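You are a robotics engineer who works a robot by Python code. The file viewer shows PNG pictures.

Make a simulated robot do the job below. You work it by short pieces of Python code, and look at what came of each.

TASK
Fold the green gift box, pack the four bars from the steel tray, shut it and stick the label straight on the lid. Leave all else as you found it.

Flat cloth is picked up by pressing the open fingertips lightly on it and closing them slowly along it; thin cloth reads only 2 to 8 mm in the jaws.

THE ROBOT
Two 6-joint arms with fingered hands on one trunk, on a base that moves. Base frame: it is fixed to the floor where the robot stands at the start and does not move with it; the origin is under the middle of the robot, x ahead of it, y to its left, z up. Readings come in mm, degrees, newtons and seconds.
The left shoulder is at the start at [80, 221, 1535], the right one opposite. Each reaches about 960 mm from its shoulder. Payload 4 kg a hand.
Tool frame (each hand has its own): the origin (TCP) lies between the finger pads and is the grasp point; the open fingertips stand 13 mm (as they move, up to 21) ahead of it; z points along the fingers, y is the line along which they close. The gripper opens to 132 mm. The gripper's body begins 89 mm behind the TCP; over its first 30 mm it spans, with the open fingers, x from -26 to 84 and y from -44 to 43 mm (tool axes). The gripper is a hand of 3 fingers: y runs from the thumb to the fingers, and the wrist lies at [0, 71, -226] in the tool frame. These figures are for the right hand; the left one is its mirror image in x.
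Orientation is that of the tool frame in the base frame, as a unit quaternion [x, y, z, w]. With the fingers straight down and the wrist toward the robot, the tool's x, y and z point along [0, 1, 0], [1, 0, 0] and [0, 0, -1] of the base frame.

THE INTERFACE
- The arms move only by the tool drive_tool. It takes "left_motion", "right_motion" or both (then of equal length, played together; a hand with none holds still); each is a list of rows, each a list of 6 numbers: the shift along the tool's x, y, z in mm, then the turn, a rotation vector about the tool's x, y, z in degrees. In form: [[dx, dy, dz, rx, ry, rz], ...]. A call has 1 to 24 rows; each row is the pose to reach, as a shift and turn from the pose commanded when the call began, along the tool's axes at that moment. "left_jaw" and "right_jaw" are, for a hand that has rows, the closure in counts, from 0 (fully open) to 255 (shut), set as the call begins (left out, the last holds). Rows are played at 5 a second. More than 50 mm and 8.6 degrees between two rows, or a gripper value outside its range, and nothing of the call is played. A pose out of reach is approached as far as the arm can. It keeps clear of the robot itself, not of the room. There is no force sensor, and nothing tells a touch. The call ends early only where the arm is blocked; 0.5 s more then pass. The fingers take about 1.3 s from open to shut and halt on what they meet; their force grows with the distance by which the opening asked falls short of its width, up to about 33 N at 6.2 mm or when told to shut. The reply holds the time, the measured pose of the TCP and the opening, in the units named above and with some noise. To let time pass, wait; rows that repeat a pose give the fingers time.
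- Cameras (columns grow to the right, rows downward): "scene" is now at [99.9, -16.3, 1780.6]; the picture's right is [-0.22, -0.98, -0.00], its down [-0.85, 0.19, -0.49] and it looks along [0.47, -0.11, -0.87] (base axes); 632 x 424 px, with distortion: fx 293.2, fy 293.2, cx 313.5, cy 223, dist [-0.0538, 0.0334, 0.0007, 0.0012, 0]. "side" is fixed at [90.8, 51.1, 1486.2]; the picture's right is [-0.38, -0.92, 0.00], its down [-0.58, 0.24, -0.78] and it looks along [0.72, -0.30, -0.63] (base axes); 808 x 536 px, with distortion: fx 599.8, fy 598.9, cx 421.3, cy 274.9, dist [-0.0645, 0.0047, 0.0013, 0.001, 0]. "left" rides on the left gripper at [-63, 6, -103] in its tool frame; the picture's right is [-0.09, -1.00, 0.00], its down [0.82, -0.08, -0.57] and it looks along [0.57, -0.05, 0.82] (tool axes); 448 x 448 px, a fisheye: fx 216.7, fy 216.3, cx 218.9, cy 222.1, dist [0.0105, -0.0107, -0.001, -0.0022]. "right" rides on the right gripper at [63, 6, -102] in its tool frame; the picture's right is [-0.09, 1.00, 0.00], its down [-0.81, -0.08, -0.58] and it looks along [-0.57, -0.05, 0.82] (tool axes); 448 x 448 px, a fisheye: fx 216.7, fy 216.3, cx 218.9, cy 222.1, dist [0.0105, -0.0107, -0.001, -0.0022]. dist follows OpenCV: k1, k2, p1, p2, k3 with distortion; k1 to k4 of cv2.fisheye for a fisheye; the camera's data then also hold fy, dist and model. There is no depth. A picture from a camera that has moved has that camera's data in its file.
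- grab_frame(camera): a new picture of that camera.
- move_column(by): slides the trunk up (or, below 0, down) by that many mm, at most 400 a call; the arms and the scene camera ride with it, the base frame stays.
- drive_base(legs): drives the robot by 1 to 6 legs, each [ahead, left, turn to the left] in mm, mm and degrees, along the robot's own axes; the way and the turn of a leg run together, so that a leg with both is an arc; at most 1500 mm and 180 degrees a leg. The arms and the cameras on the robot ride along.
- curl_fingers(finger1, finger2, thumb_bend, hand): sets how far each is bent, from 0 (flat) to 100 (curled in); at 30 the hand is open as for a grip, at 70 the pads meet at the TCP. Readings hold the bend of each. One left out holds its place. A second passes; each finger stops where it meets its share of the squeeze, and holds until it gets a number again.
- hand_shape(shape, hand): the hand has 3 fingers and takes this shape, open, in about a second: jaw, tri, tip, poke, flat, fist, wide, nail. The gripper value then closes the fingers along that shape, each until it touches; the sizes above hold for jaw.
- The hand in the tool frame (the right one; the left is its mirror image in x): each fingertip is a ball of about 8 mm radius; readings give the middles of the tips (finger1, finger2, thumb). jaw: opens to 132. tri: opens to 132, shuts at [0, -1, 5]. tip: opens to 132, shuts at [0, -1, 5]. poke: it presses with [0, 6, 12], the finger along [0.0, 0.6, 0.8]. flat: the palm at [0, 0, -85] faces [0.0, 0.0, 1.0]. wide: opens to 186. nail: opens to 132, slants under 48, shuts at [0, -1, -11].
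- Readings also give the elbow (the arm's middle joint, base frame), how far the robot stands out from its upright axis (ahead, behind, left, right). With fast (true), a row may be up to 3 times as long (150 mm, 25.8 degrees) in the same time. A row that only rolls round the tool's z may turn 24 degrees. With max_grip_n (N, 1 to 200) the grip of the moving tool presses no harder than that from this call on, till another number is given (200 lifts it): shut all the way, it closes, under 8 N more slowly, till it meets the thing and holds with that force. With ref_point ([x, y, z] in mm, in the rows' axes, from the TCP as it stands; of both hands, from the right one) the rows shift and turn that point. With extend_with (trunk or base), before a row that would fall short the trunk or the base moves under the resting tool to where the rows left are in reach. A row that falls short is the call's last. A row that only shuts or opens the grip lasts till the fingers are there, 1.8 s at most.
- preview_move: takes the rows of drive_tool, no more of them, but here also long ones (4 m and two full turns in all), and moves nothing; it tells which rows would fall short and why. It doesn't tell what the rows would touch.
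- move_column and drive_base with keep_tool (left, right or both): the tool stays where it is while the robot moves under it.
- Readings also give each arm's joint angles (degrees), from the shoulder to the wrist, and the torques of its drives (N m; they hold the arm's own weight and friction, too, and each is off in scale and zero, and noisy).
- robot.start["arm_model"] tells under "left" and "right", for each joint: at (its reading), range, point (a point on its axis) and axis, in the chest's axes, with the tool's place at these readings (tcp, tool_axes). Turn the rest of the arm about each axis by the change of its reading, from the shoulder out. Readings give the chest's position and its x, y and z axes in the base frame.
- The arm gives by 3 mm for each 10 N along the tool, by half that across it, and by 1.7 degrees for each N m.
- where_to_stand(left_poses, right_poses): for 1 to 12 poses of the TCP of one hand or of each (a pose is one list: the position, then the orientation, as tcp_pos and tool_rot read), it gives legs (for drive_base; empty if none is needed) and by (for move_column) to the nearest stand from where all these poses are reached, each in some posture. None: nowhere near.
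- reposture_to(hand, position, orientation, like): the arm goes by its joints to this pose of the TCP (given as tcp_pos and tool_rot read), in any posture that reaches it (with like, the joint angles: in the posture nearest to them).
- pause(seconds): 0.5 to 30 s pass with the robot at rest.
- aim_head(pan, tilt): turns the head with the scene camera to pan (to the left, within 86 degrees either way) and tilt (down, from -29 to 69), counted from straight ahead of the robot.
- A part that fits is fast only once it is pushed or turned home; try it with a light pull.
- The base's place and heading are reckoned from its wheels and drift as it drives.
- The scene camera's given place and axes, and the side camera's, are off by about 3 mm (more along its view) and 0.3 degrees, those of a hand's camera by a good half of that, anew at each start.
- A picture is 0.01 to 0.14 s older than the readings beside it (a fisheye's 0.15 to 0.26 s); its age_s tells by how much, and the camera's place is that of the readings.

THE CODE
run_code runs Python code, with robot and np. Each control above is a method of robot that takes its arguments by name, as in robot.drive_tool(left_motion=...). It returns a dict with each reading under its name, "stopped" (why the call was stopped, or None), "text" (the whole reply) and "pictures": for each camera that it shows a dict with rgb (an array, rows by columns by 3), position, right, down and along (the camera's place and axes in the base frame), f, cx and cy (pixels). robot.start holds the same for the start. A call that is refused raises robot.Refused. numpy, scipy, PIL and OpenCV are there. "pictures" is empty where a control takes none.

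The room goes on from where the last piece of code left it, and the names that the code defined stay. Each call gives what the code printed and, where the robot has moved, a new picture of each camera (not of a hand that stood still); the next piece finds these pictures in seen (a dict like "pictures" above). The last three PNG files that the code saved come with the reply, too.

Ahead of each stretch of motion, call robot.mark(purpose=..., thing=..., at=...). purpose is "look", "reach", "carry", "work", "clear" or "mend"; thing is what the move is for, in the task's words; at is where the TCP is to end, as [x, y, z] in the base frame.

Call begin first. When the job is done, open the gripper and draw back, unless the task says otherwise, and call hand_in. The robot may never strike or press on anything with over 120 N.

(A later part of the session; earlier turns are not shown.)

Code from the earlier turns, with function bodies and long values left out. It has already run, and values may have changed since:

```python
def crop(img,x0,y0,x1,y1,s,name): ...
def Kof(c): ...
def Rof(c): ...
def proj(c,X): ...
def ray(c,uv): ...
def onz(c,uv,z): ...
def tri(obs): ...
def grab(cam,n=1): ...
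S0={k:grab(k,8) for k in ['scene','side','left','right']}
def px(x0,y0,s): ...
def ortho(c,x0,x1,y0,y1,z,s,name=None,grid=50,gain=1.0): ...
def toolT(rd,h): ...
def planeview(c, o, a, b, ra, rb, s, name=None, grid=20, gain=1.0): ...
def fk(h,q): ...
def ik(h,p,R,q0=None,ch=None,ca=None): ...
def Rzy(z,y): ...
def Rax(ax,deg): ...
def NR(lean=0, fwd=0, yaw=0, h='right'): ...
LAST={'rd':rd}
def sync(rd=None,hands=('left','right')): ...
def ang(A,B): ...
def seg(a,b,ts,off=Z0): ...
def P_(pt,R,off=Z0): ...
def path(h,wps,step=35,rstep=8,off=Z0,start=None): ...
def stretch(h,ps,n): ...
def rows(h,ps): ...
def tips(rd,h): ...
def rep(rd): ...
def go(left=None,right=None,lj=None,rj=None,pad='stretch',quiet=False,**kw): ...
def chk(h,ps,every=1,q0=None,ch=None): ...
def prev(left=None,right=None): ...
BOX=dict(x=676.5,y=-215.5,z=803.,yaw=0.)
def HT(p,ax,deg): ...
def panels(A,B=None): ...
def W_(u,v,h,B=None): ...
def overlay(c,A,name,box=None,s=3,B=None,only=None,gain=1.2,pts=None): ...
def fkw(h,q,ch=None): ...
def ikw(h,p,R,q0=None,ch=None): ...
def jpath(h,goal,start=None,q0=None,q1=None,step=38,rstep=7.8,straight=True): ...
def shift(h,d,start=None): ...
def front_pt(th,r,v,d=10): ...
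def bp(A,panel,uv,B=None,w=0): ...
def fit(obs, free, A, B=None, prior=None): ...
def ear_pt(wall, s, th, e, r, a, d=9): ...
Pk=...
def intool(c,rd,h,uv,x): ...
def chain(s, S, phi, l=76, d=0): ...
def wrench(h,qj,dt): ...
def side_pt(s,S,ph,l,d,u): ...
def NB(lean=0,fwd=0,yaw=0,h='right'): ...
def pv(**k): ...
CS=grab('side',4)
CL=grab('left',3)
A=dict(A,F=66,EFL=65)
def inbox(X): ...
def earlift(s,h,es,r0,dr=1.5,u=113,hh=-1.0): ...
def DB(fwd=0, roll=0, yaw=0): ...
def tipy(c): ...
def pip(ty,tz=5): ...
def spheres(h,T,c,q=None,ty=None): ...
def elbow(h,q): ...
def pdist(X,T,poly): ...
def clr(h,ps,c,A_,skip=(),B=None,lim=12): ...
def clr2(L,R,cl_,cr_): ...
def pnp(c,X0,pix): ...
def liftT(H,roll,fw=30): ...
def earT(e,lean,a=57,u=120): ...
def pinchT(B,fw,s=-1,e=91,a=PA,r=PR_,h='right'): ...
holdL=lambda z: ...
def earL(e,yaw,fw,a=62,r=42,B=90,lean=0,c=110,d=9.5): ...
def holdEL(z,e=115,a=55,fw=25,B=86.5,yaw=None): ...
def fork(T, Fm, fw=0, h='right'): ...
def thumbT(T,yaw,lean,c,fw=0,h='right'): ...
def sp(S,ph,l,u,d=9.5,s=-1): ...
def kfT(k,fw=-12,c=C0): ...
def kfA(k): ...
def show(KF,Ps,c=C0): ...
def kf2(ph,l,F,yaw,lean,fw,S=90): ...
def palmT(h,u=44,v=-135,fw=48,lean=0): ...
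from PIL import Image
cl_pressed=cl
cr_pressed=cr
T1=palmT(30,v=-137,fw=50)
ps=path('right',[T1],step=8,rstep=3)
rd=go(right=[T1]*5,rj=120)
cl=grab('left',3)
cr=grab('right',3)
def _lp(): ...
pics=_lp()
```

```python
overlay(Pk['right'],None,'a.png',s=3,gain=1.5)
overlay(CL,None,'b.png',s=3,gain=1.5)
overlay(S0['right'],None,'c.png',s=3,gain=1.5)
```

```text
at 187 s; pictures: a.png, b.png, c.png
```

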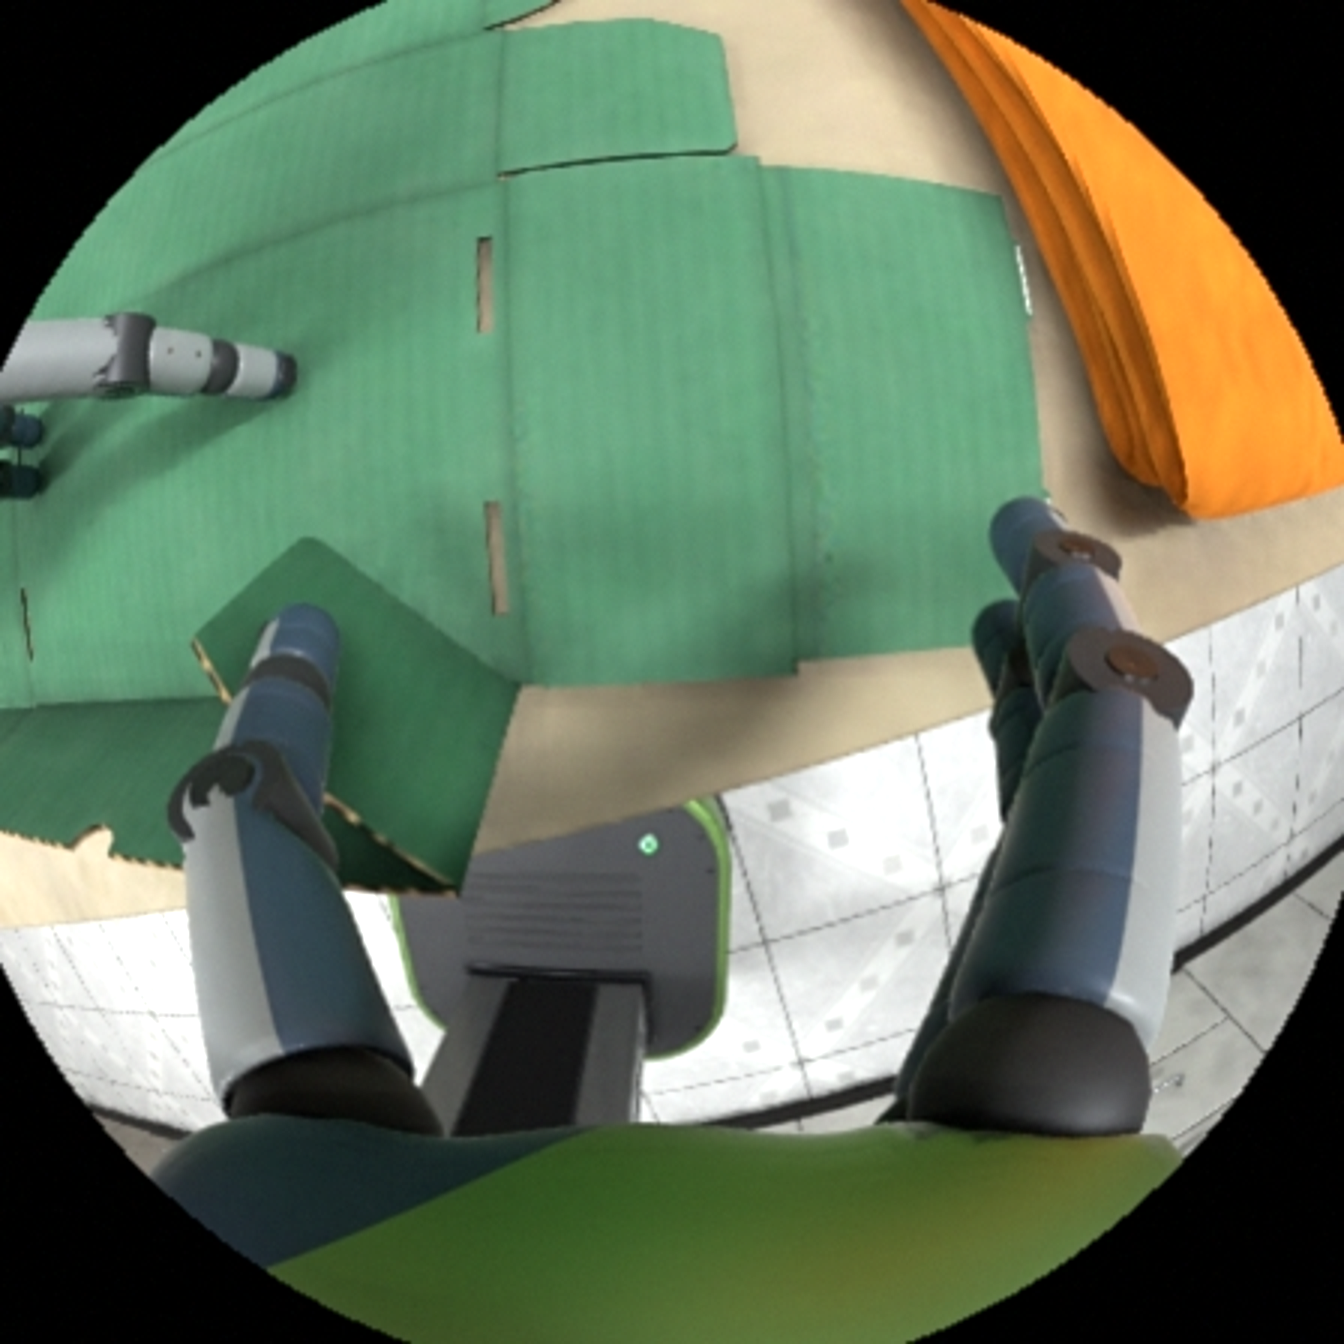

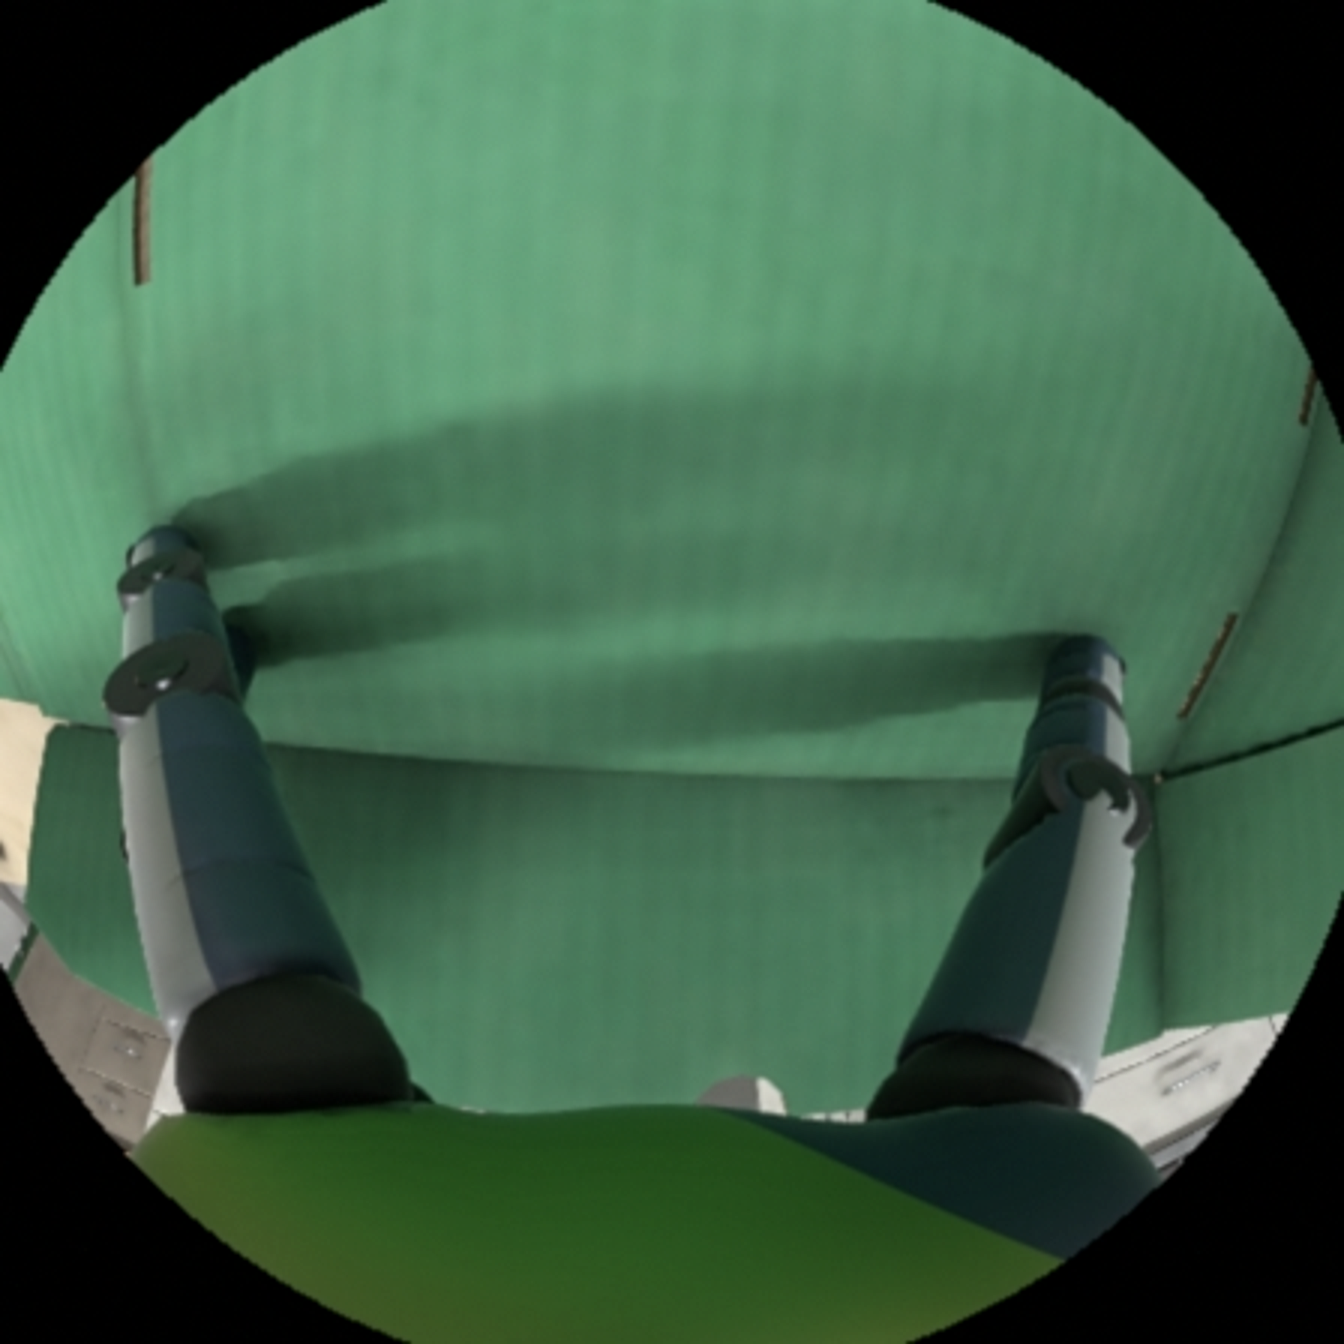

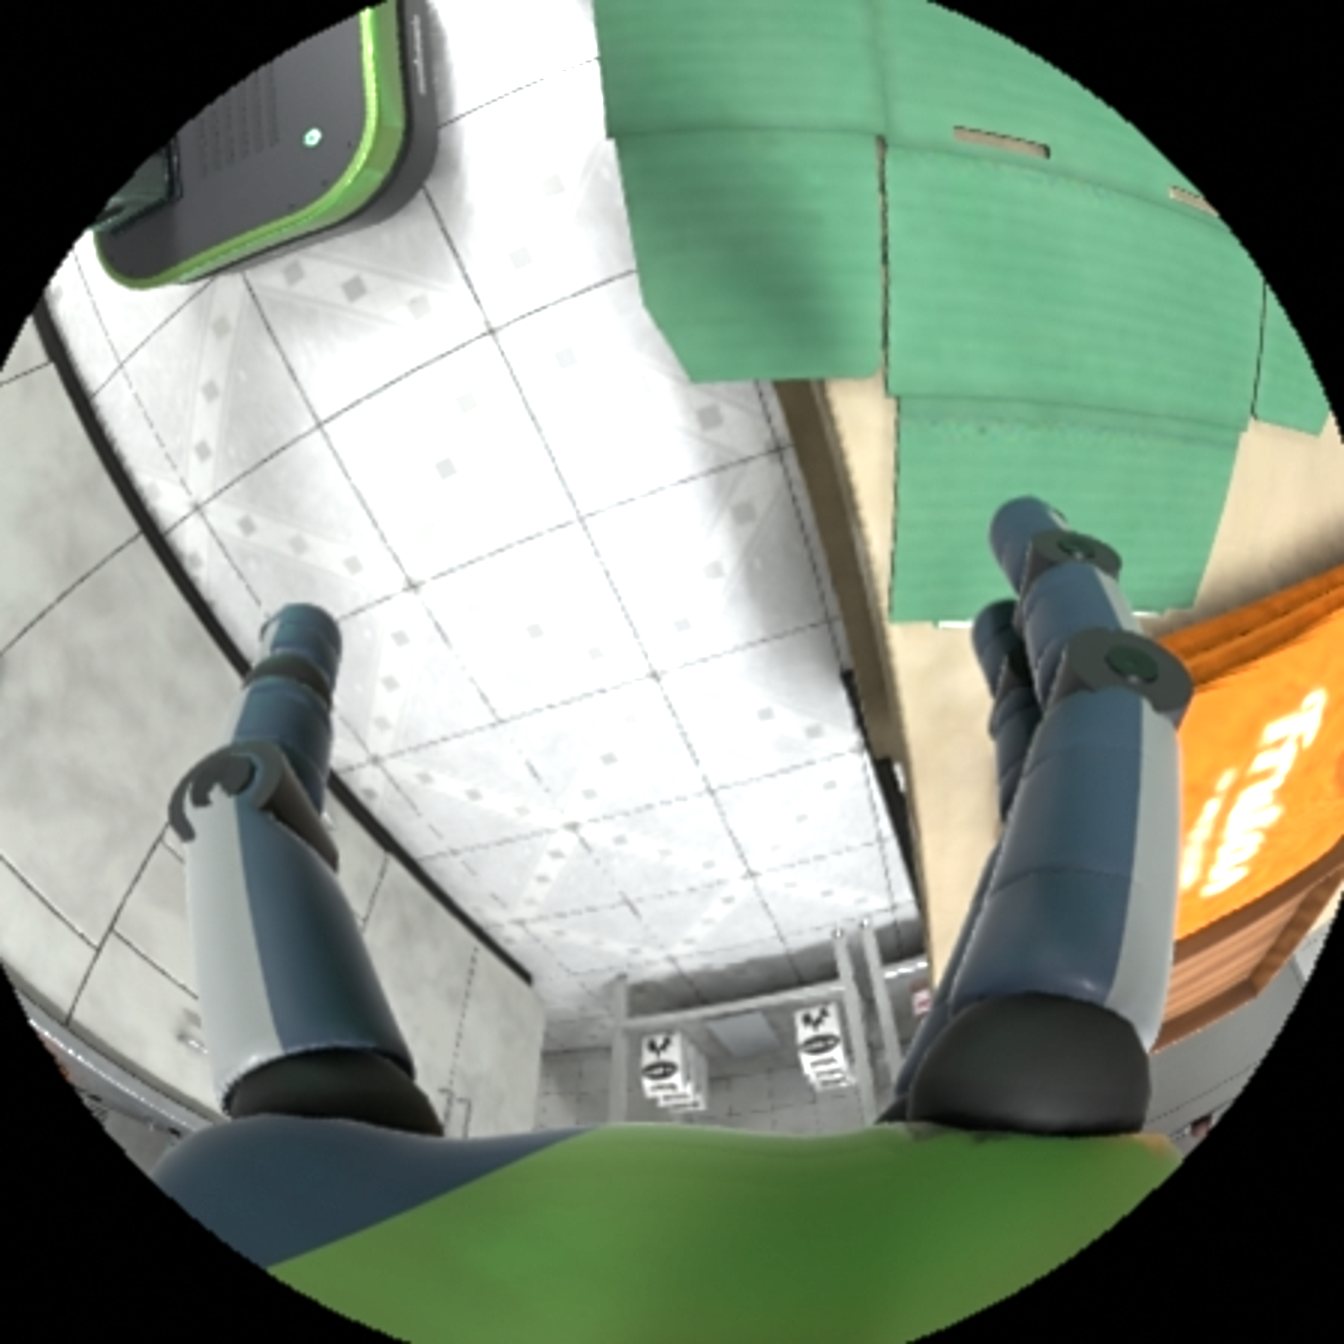

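```python
c=Pk['right']; q3=px(0,0,3)
P1=onz(c,q3(503,180),802); P2=onz(c,q3(528,686),802)
print(P1,P2,np.linalg.norm(P1-P2))
a_=(P1-P2)/np.linalg.norm(P1-P2); b_=np.array([a_[1],-a_[0],0]); o_=(P1+P2)/2
im=planeview(c,o_,b_,-a_,(-30,110),(-95,95),6,'a.png',grid=10,gain=1.4)
im=planeview(c,o_,b_,-a_,(70,180),(-95,95),6,'b.png',grid=10,gain=1.4)
im0=planeview(c,o_,b_,-a_,(-30,180),(-58,-32),4,None,grid=0).astype(float)
pr=im0.mean(0)
import matplotlib
```

```text
[ 771.9 -338.2  802. ] [ 605.8 -344.2  802. ] 166.24029038062736
Traceback (most recent call last):
  File "code119", line 9, in <module>
    import matplotlib
ModuleNotFoundError: No module named 'matplotlib'
at 187 s; pictures: a.png, b.png
```

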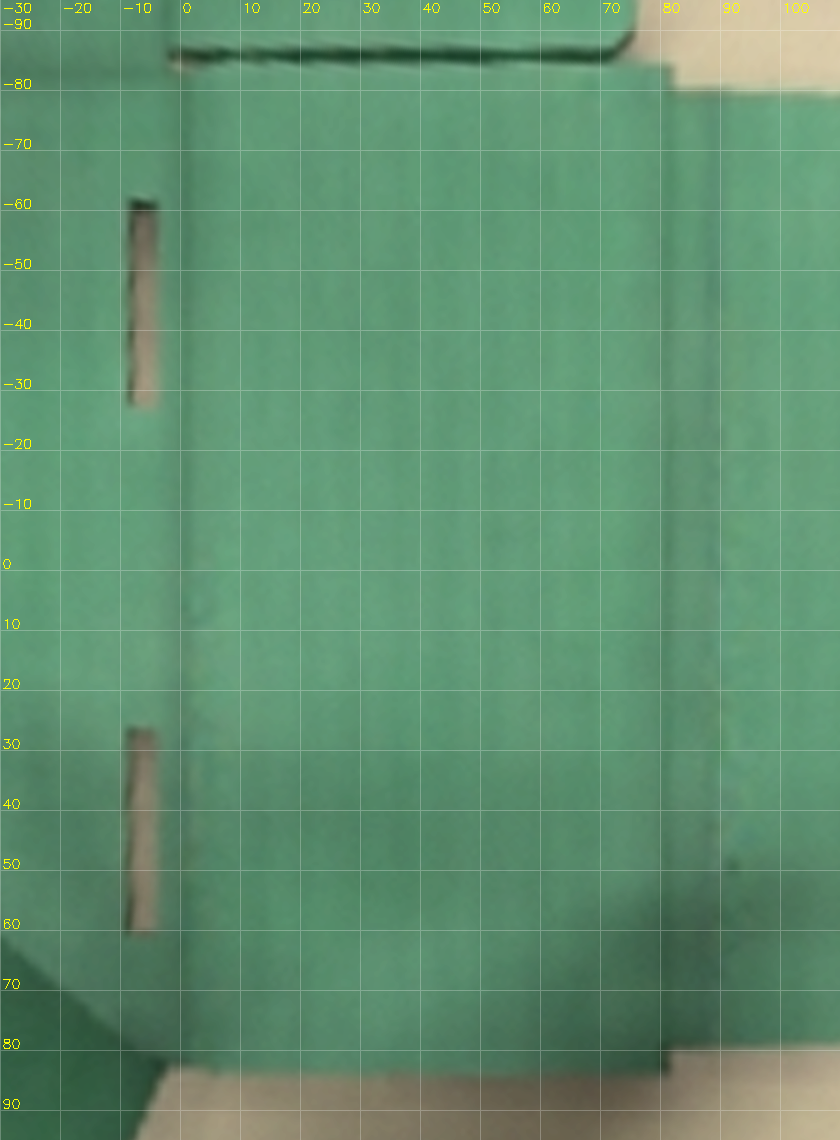

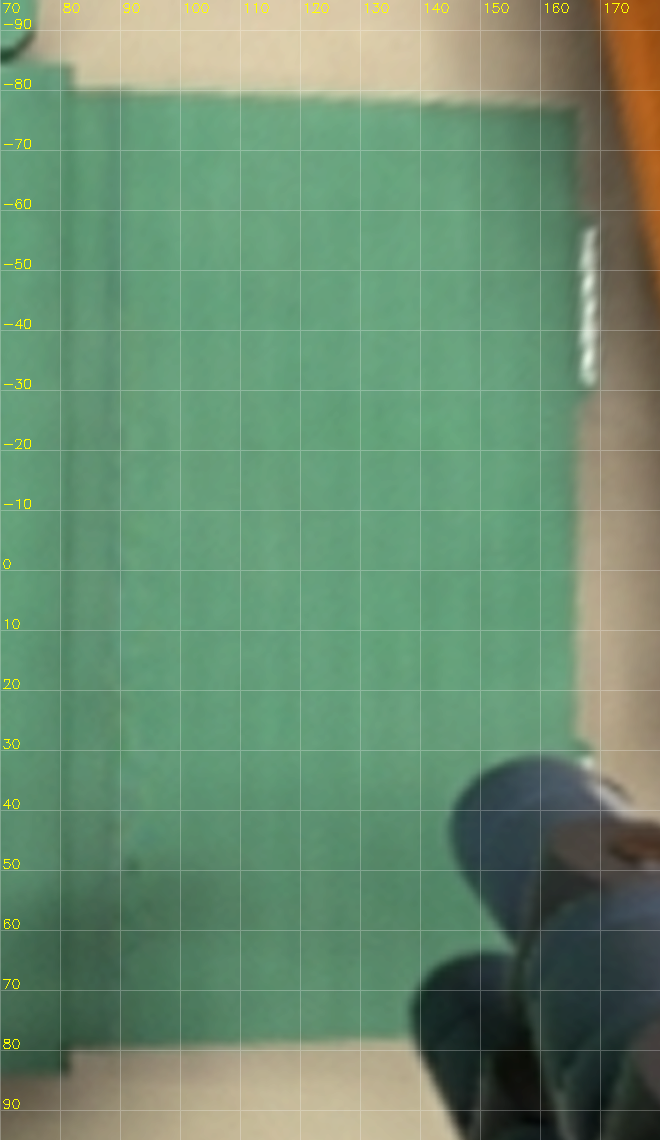

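```python
i1=overlay(cr_pressed,None,'a.png',box=(120,55,200,125),s=12,gain=2.0)
i2=overlay(cr,None,'b.png',box=(120,55,200,125),s=12,gain=2.0)
i3=overlay(cl_pressed,None,'c.png',box=(385,275,440,345),s=16,gain=2.5)
```

```text
at 187 s; pictures: a.png, b.png, c.png
```

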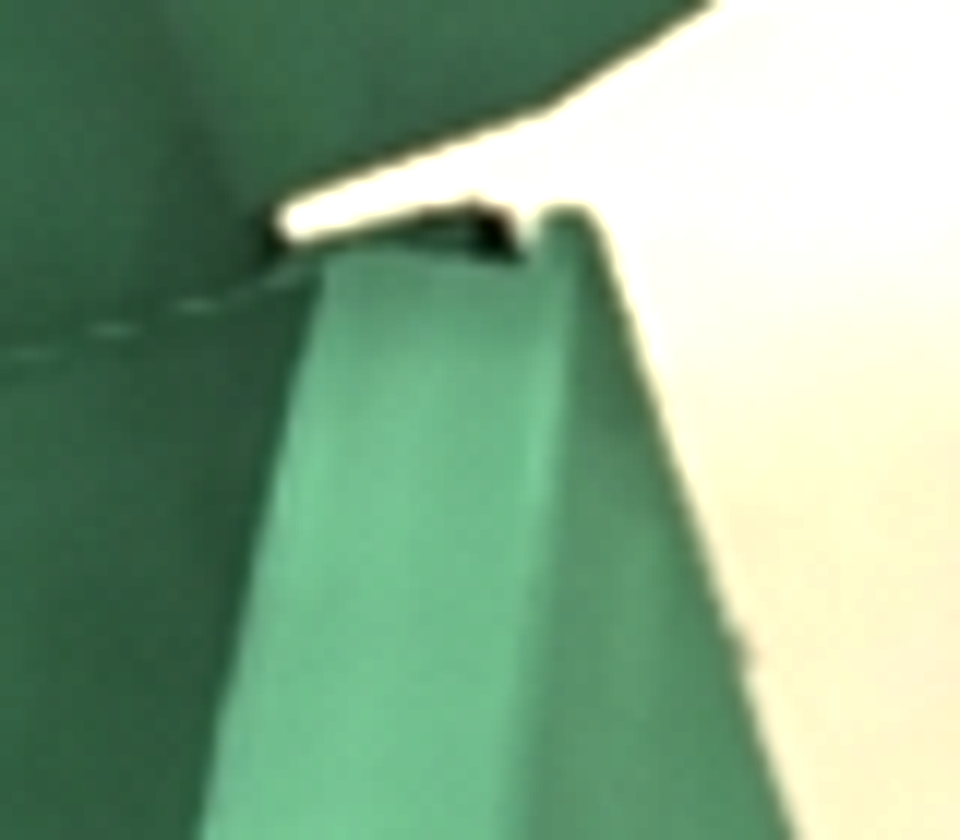

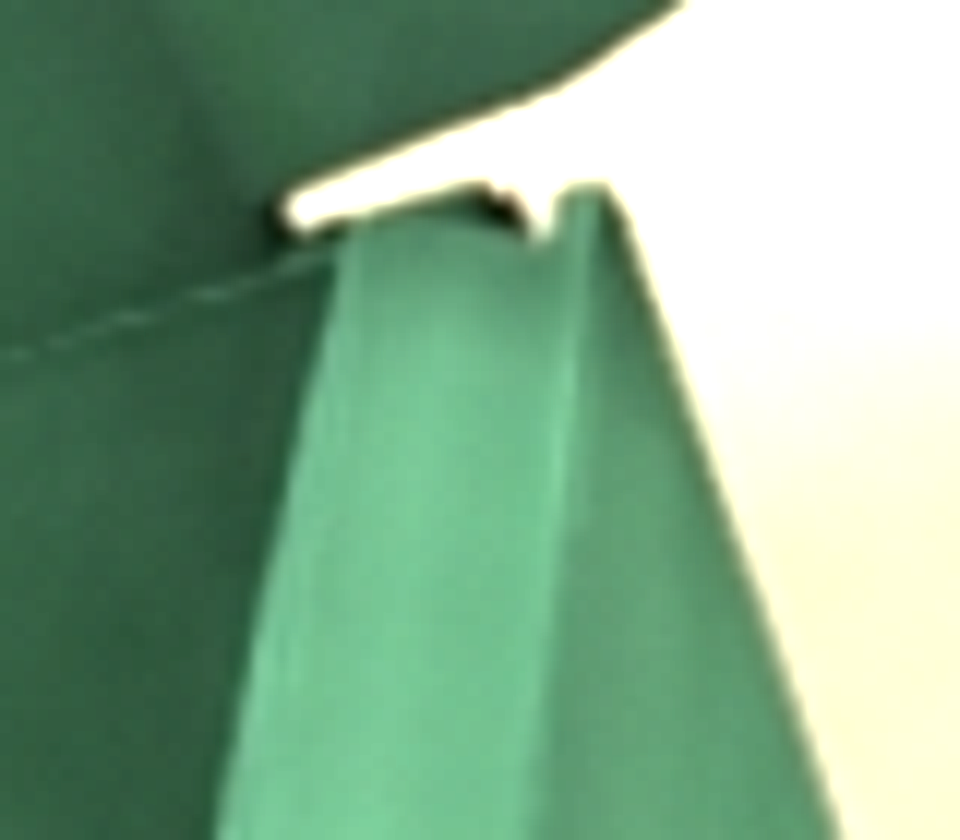

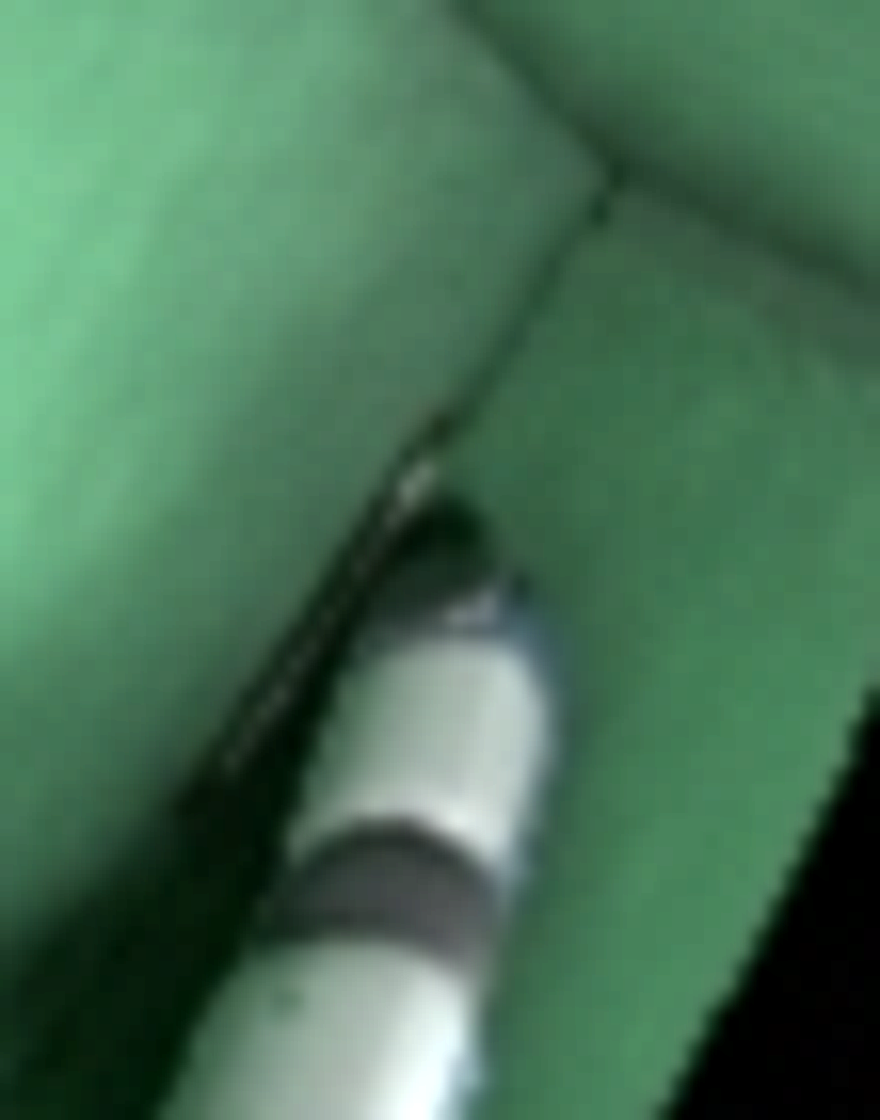

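```python
def toolbox_pts(T,lo,hi,n=12):
    pts=[]
    for ax in range(3):
        o=[i for i in range(3) if i!=ax]
        for a in(lo[o[0]],hi[o[0]]):
            for b in(lo[o[1]],hi[o[1]]):
                for t in np.linspace(lo[ax],hi[ax],n):
                    p=np.zeros(3); p[ax]=t; p[o[0]]=a; p[o[1]]=b; pts.append(p)
    return np.array(pts)@T[1].T+T[0]
Tn=toolT(LAST['rd'],'right')
pp=toolbox_pts(Tn,(-26,-44,-119),(26,43,-89))
print(inbox(Tn[0]+Tn[1]@[0,0,-85]),inbox(Tn[0]+Tn[1]@[-26,-15,-89]),inbox(Tn[0]+Tn[1]@[26,-15,-89]))
overlay(cr,A,'c.png',s=3,only=['SR','PR','IR','base'],gain=1.5,pts=pp[(pp-cr['position'])@cr['along']>5])
cs2=grab('scene',6)
overlay(cs2,A,'a.png',box=(285,190,385,270),s=12,only=['SR','PR','IR','F'],gain=1.6,pts=pp+[-6,4,0])
overlay(cs2,None,'b.png',box=(285,190,385,270),s=12,gain=1.8)
```

```text
[[ -20.3 -138.5   84.2]] [[ -39.9 -123.4   66.7]] [[  -6.7 -123.6  106.7]]
at 187 s; pictures: c.png, a.png, b.png
```

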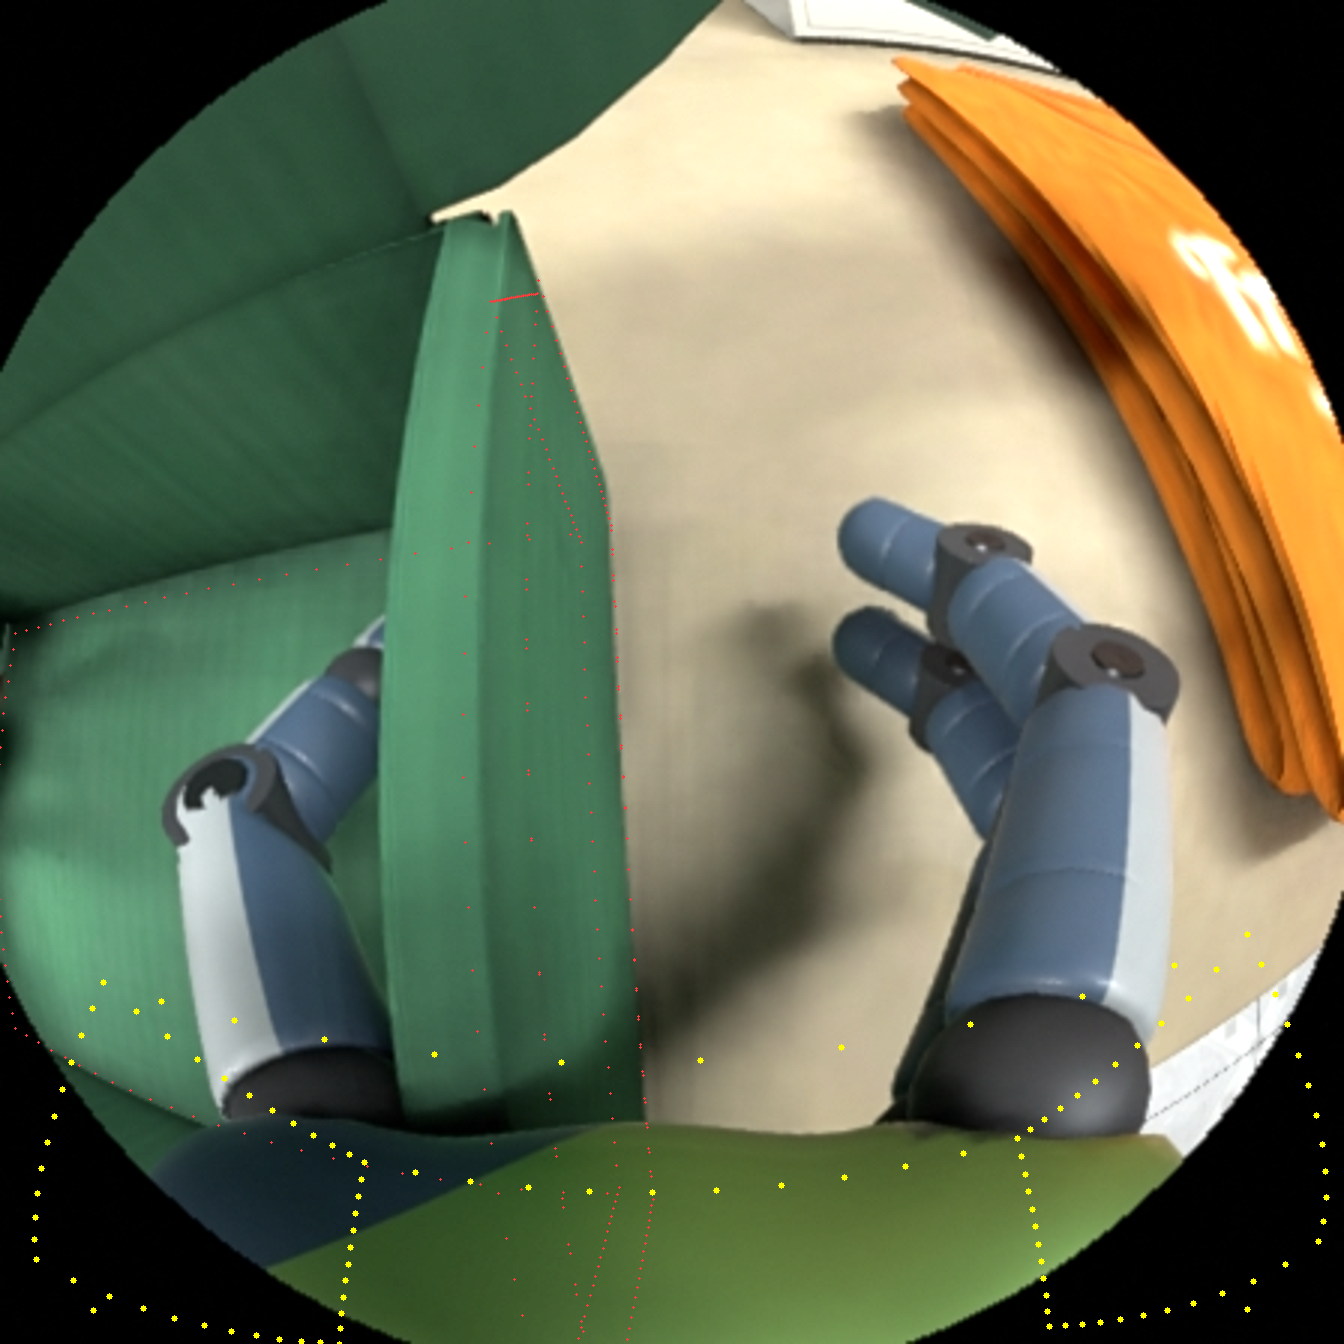

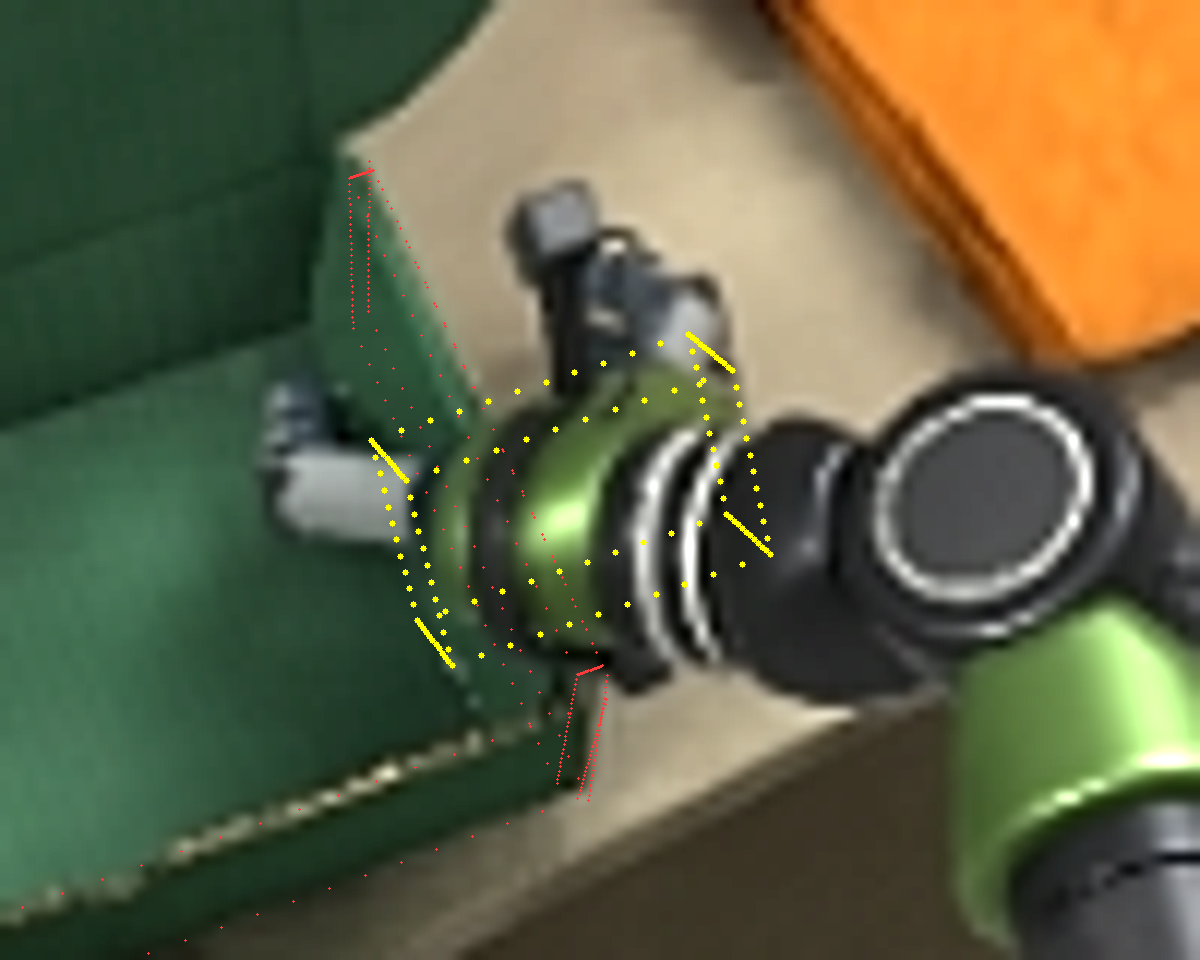

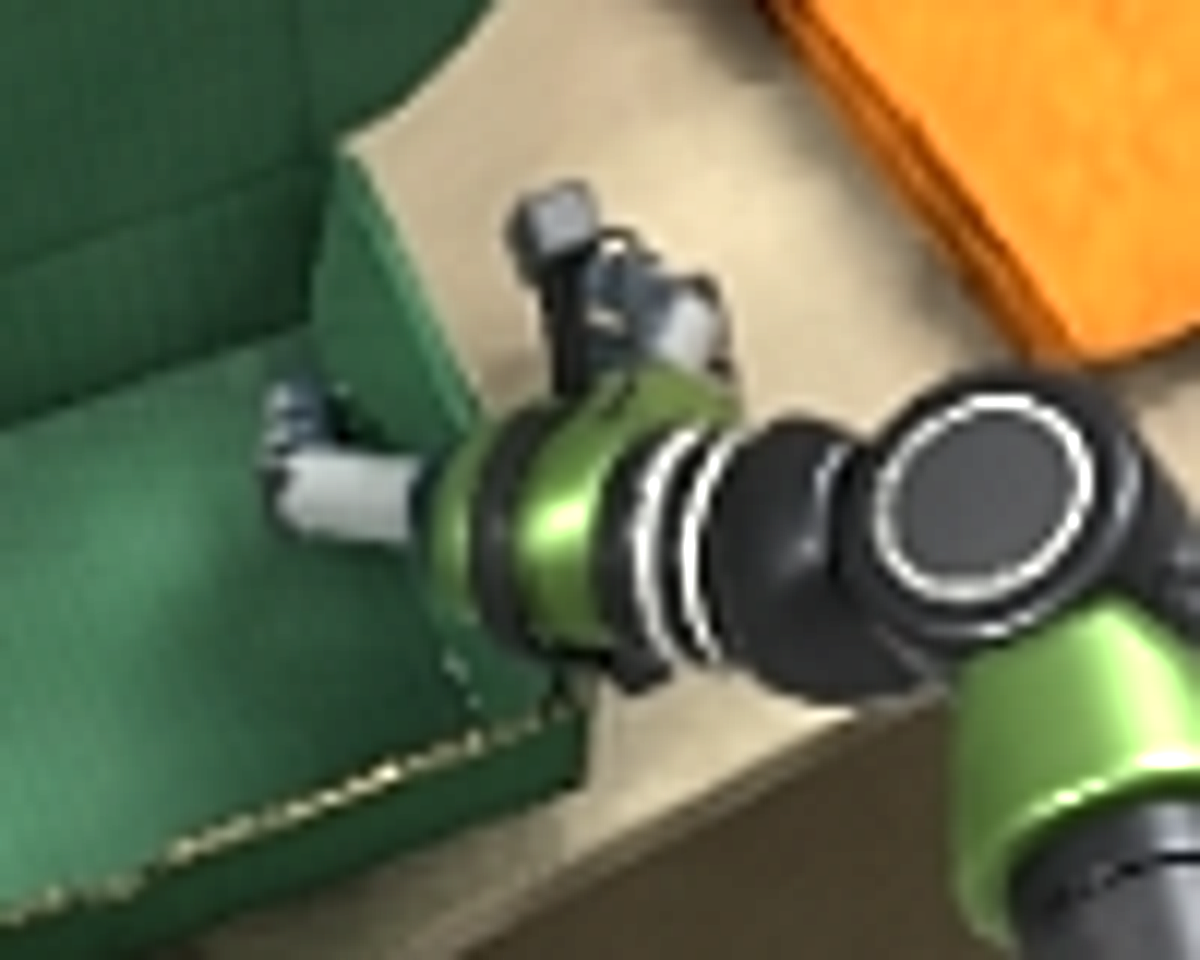

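```python
q3=px(0,0,3); q25=px(0,0,2.5)
print('R far bottom',inbox(onz(cr,q3(608,490),800.5)),'edge',inbox(onz(cr,q3(645,1115),800.5)),inbox(onz(cr,q3(622,750),800.5)))
for p in[(385,528),(200,565),(20,615)]: print('back edge',inbox(onz(cr,q3(*p),802)))
for z in(875,882,890):
    print(z,'top far',inbox(onz(cr,q3(511,211),z)),inbox(onz(cr,q3(447,228),z)),'mid',inbox(onz(cr,q3(479,700),z)),inbox(onz(cr,q3(382,700),z)),'near',inbox(onz(cr,q3(500,1110),z)),inbox(onz(cr,q3(402,1110),z)))
overlay(cl,A,'b.png',s=3,gain=1.5,only=['base','SL','PL','IL','EBL','B','IR','F'])
```

```text
R far bottom [[  93.6 -125.4   -1.5]] edge [[ -59.2 -125.7   -1.5]] [[  26.6 -125.9   -1.5]]
back edge [[ 90.2 -63.6   0. ]]
back edge [[89.8  5.9  0. ]]
back edge [[ 88.6 124.9   0. ]]
875 top far [[ 113.8 -117.8   73. ]] [[ 112.5 -105.5   73. ]] mid [[  22.9 -118.3   73. ]] [[  23.8 -105.5   73. ]] near [[ -25.4 -118.    73. ]] [[ -26.9 -105.3   73. ]]
882 top far [[ 103.1 -120.4   80. ]] [[ 101.9 -109.3   80. ]] mid [[  21.3 -120.8   80. ]] [[  22.  -109.3   80. ]] near [[ -22.2 -120.5   80. ]] [[ -23.6 -109.1   80. ]]
890 top far [[  90.8 -123.2   88. ]] [[  89.8 -113.6   88. ]] mid [[  19.4 -123.6   88. ]] [[  20.  -113.6   88. ]] near [[ -18.6 -123.4   88. ]] [[ -19.8 -113.4   88. ]]
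at 187 s; pictures: b.png
```

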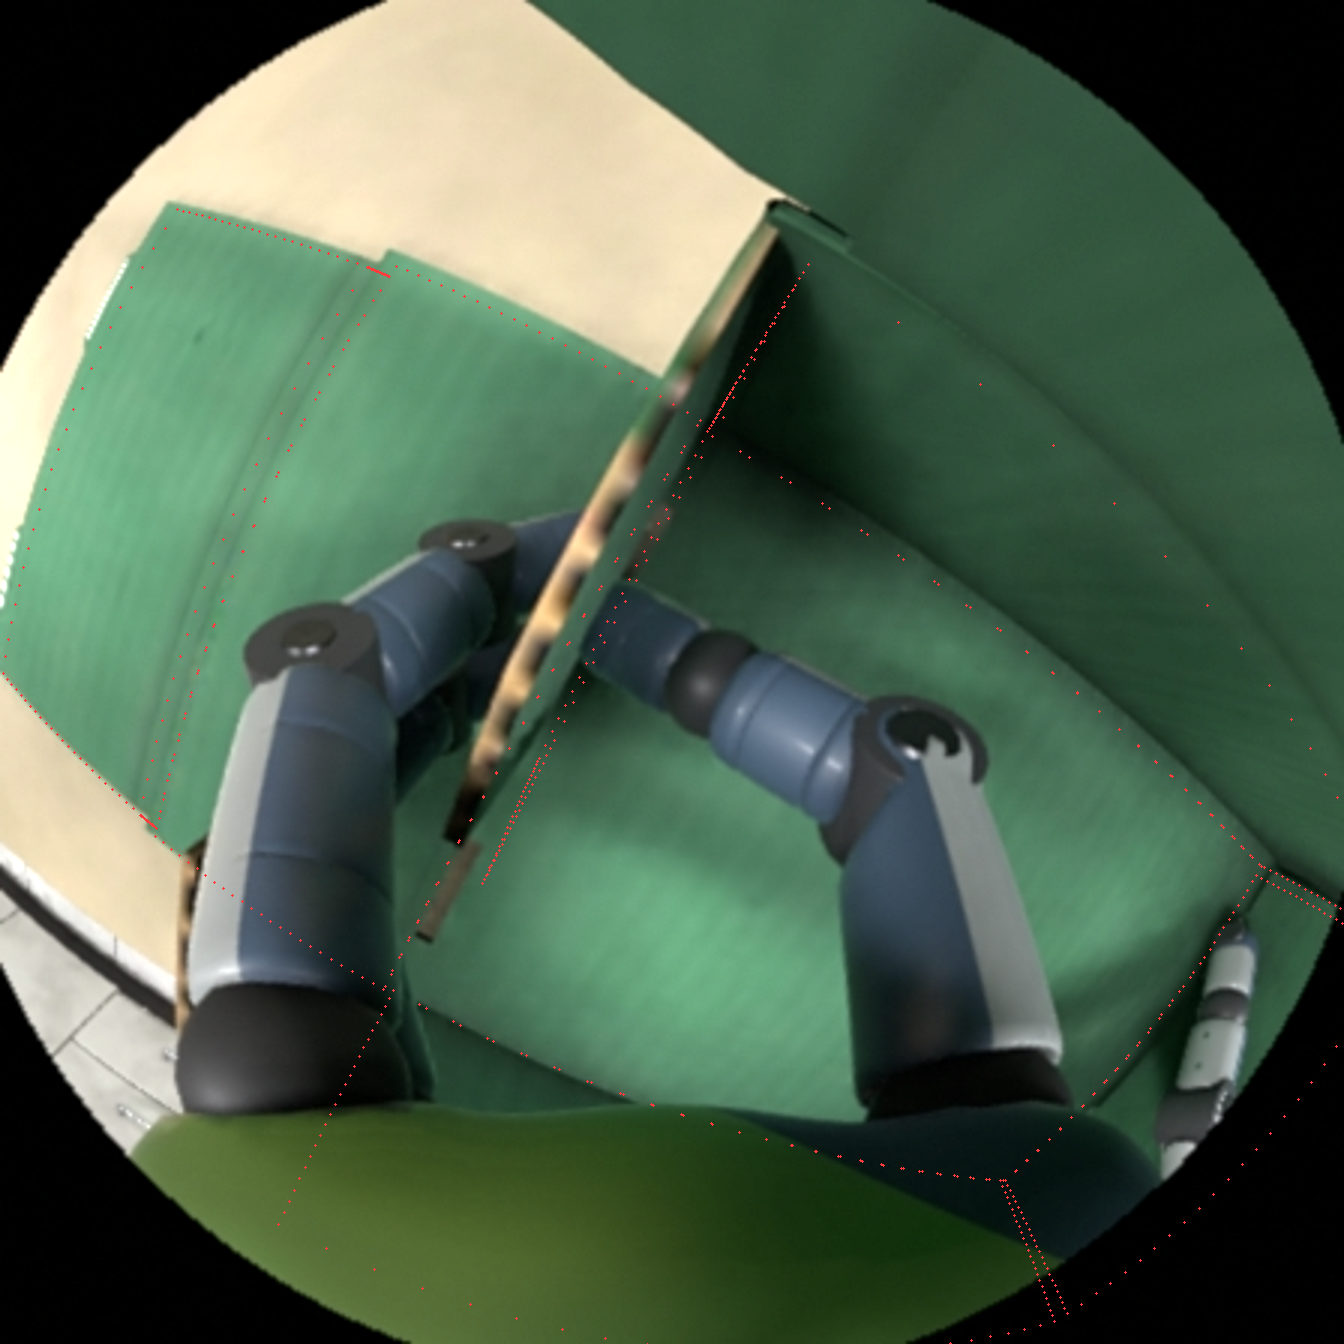

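```python
Rb=Rax([0,0,1],BOX['yaw'])
def bray(c,p): return inbox(c['position'])[0],ray(c,p)@Rb
def uh_line(c,p):
    o,d=bray(c,p); return o,d
for c,ps_ in((cl,[(1000,365),(1150,500),(1300,685)]),(cr,[(430,232),(330,272),(200,333),(20,432)])):
    for p in ps_:
        o,d=bray(c,q3(*p)); print([ (h,(o+d*(h-o[2])/d[2]).round(1)[:2].tolist()) for h in(75,79,83,87)])
print('hinge')
for c,ps_ in((cl,[(750,445),(900,540),(1050,665),(1200,800)]),(cr,[(385,528),(200,565),(20,615)])):
    for p in ps_:
        o,d=bray(c,q3(*p)); print([ (h,(o+d*(h-o[2])/d[2]).round(1)[:2].tolist()) for h in(0,4,8)])
q12=px(120,55,12)
print(inbox(tri([cr_pressed,cr],[q12(595,208),q12(607,187)])[0]) if True else '')
overlay(cl,None,'b.png',box=(224,40,448,300),s=5,gain=2.5)
overlay(cr,None,'c.png',box=(0,50,224,240),s=5,gain=2.5)
```

```text
[(75, [89.6, 100.5]), (79, [87.1, 102.0]), (83, [84.6, 103.4]), (87, [82.1, 104.8])]
[(75, [90.2, 74.6]), (79, [87.7, 77.7]), (83, [85.1, 80.8]), (87, [82.6, 83.9])]
[(75, [91.4, 26.2]), (79, [88.8, 32.4]), (83, [86.2, 38.7]), (87, [83.5, 44.9])]
[(75, [109.5, -103.3]), (79, [103.5, -105.6]), (83, [97.4, -108.0]), (87, [91.3, -110.3])]
[(75, [105.5, -83.4]), (79, [99.6, -86.9]), (83, [93.8, -90.4]), (87, [88.0, -93.9])]
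[(75, [101.1, -52.4]), (79, [95.5, -57.8]), (83, [90.0, -63.1]), (87, [84.4, -68.4])]
[(75, [99.7, 18.5]), (79, [94.2, 9.0]), (83, [88.7, -0.5]), (87, [83.2, -9.9])]
hinge
[(0, [83.3, 114.3]), (4, [82.4, 114.5]), (8, [81.4, 114.8])]
[(0, [84.1, 75.0]), (4, [83.2, 76.4]), (8, [82.2, 77.8])]
[(0, [82.1, 22.7]), (4, [81.2, 25.6]), (8, [80.3, 28.6])]
[(0, [81.9, -62.3]), (4, [81.0, -56.9]), (8, [80.1, -51.5])]
[(0, [90.2, -63.6]), (4, [87.8, -65.8]), (8, [85.5, -68.0])]
[(0, [89.8, 5.9]), (4, [87.4, 1.7]), (8, [85.1, -2.4])]
[(0, [88.6, 124.9]), (4, [86.3, 117.4]), (8, [84.0, 109.9])]
Traceback (most recent call last):
  File "code123", line 13, in <module>
    print(inbox(tri([cr_pressed,cr],[q12(595,208),q12(607,187)])[0]) if True else '')
                ~~~^^^^^^^^^^^^^^^^^^^^^^^^^^^^^^^^^^^^^^^^^^^^^
TypeError: tri() takes 1 positional argument but 2 were given
at 187 s; pictures: none, as the robot has not moved
```

```python
overlay(S0['side'],None,'a.png',s=2,gain=1.4)
overlay(Pk['side'],None,'b.png',s=2,gain=1.4)
overlay(CS,None,'c.png',s=2,gain=1.4)
```

```text
at 187 s; pictures: a.png, b.png, c.png
```

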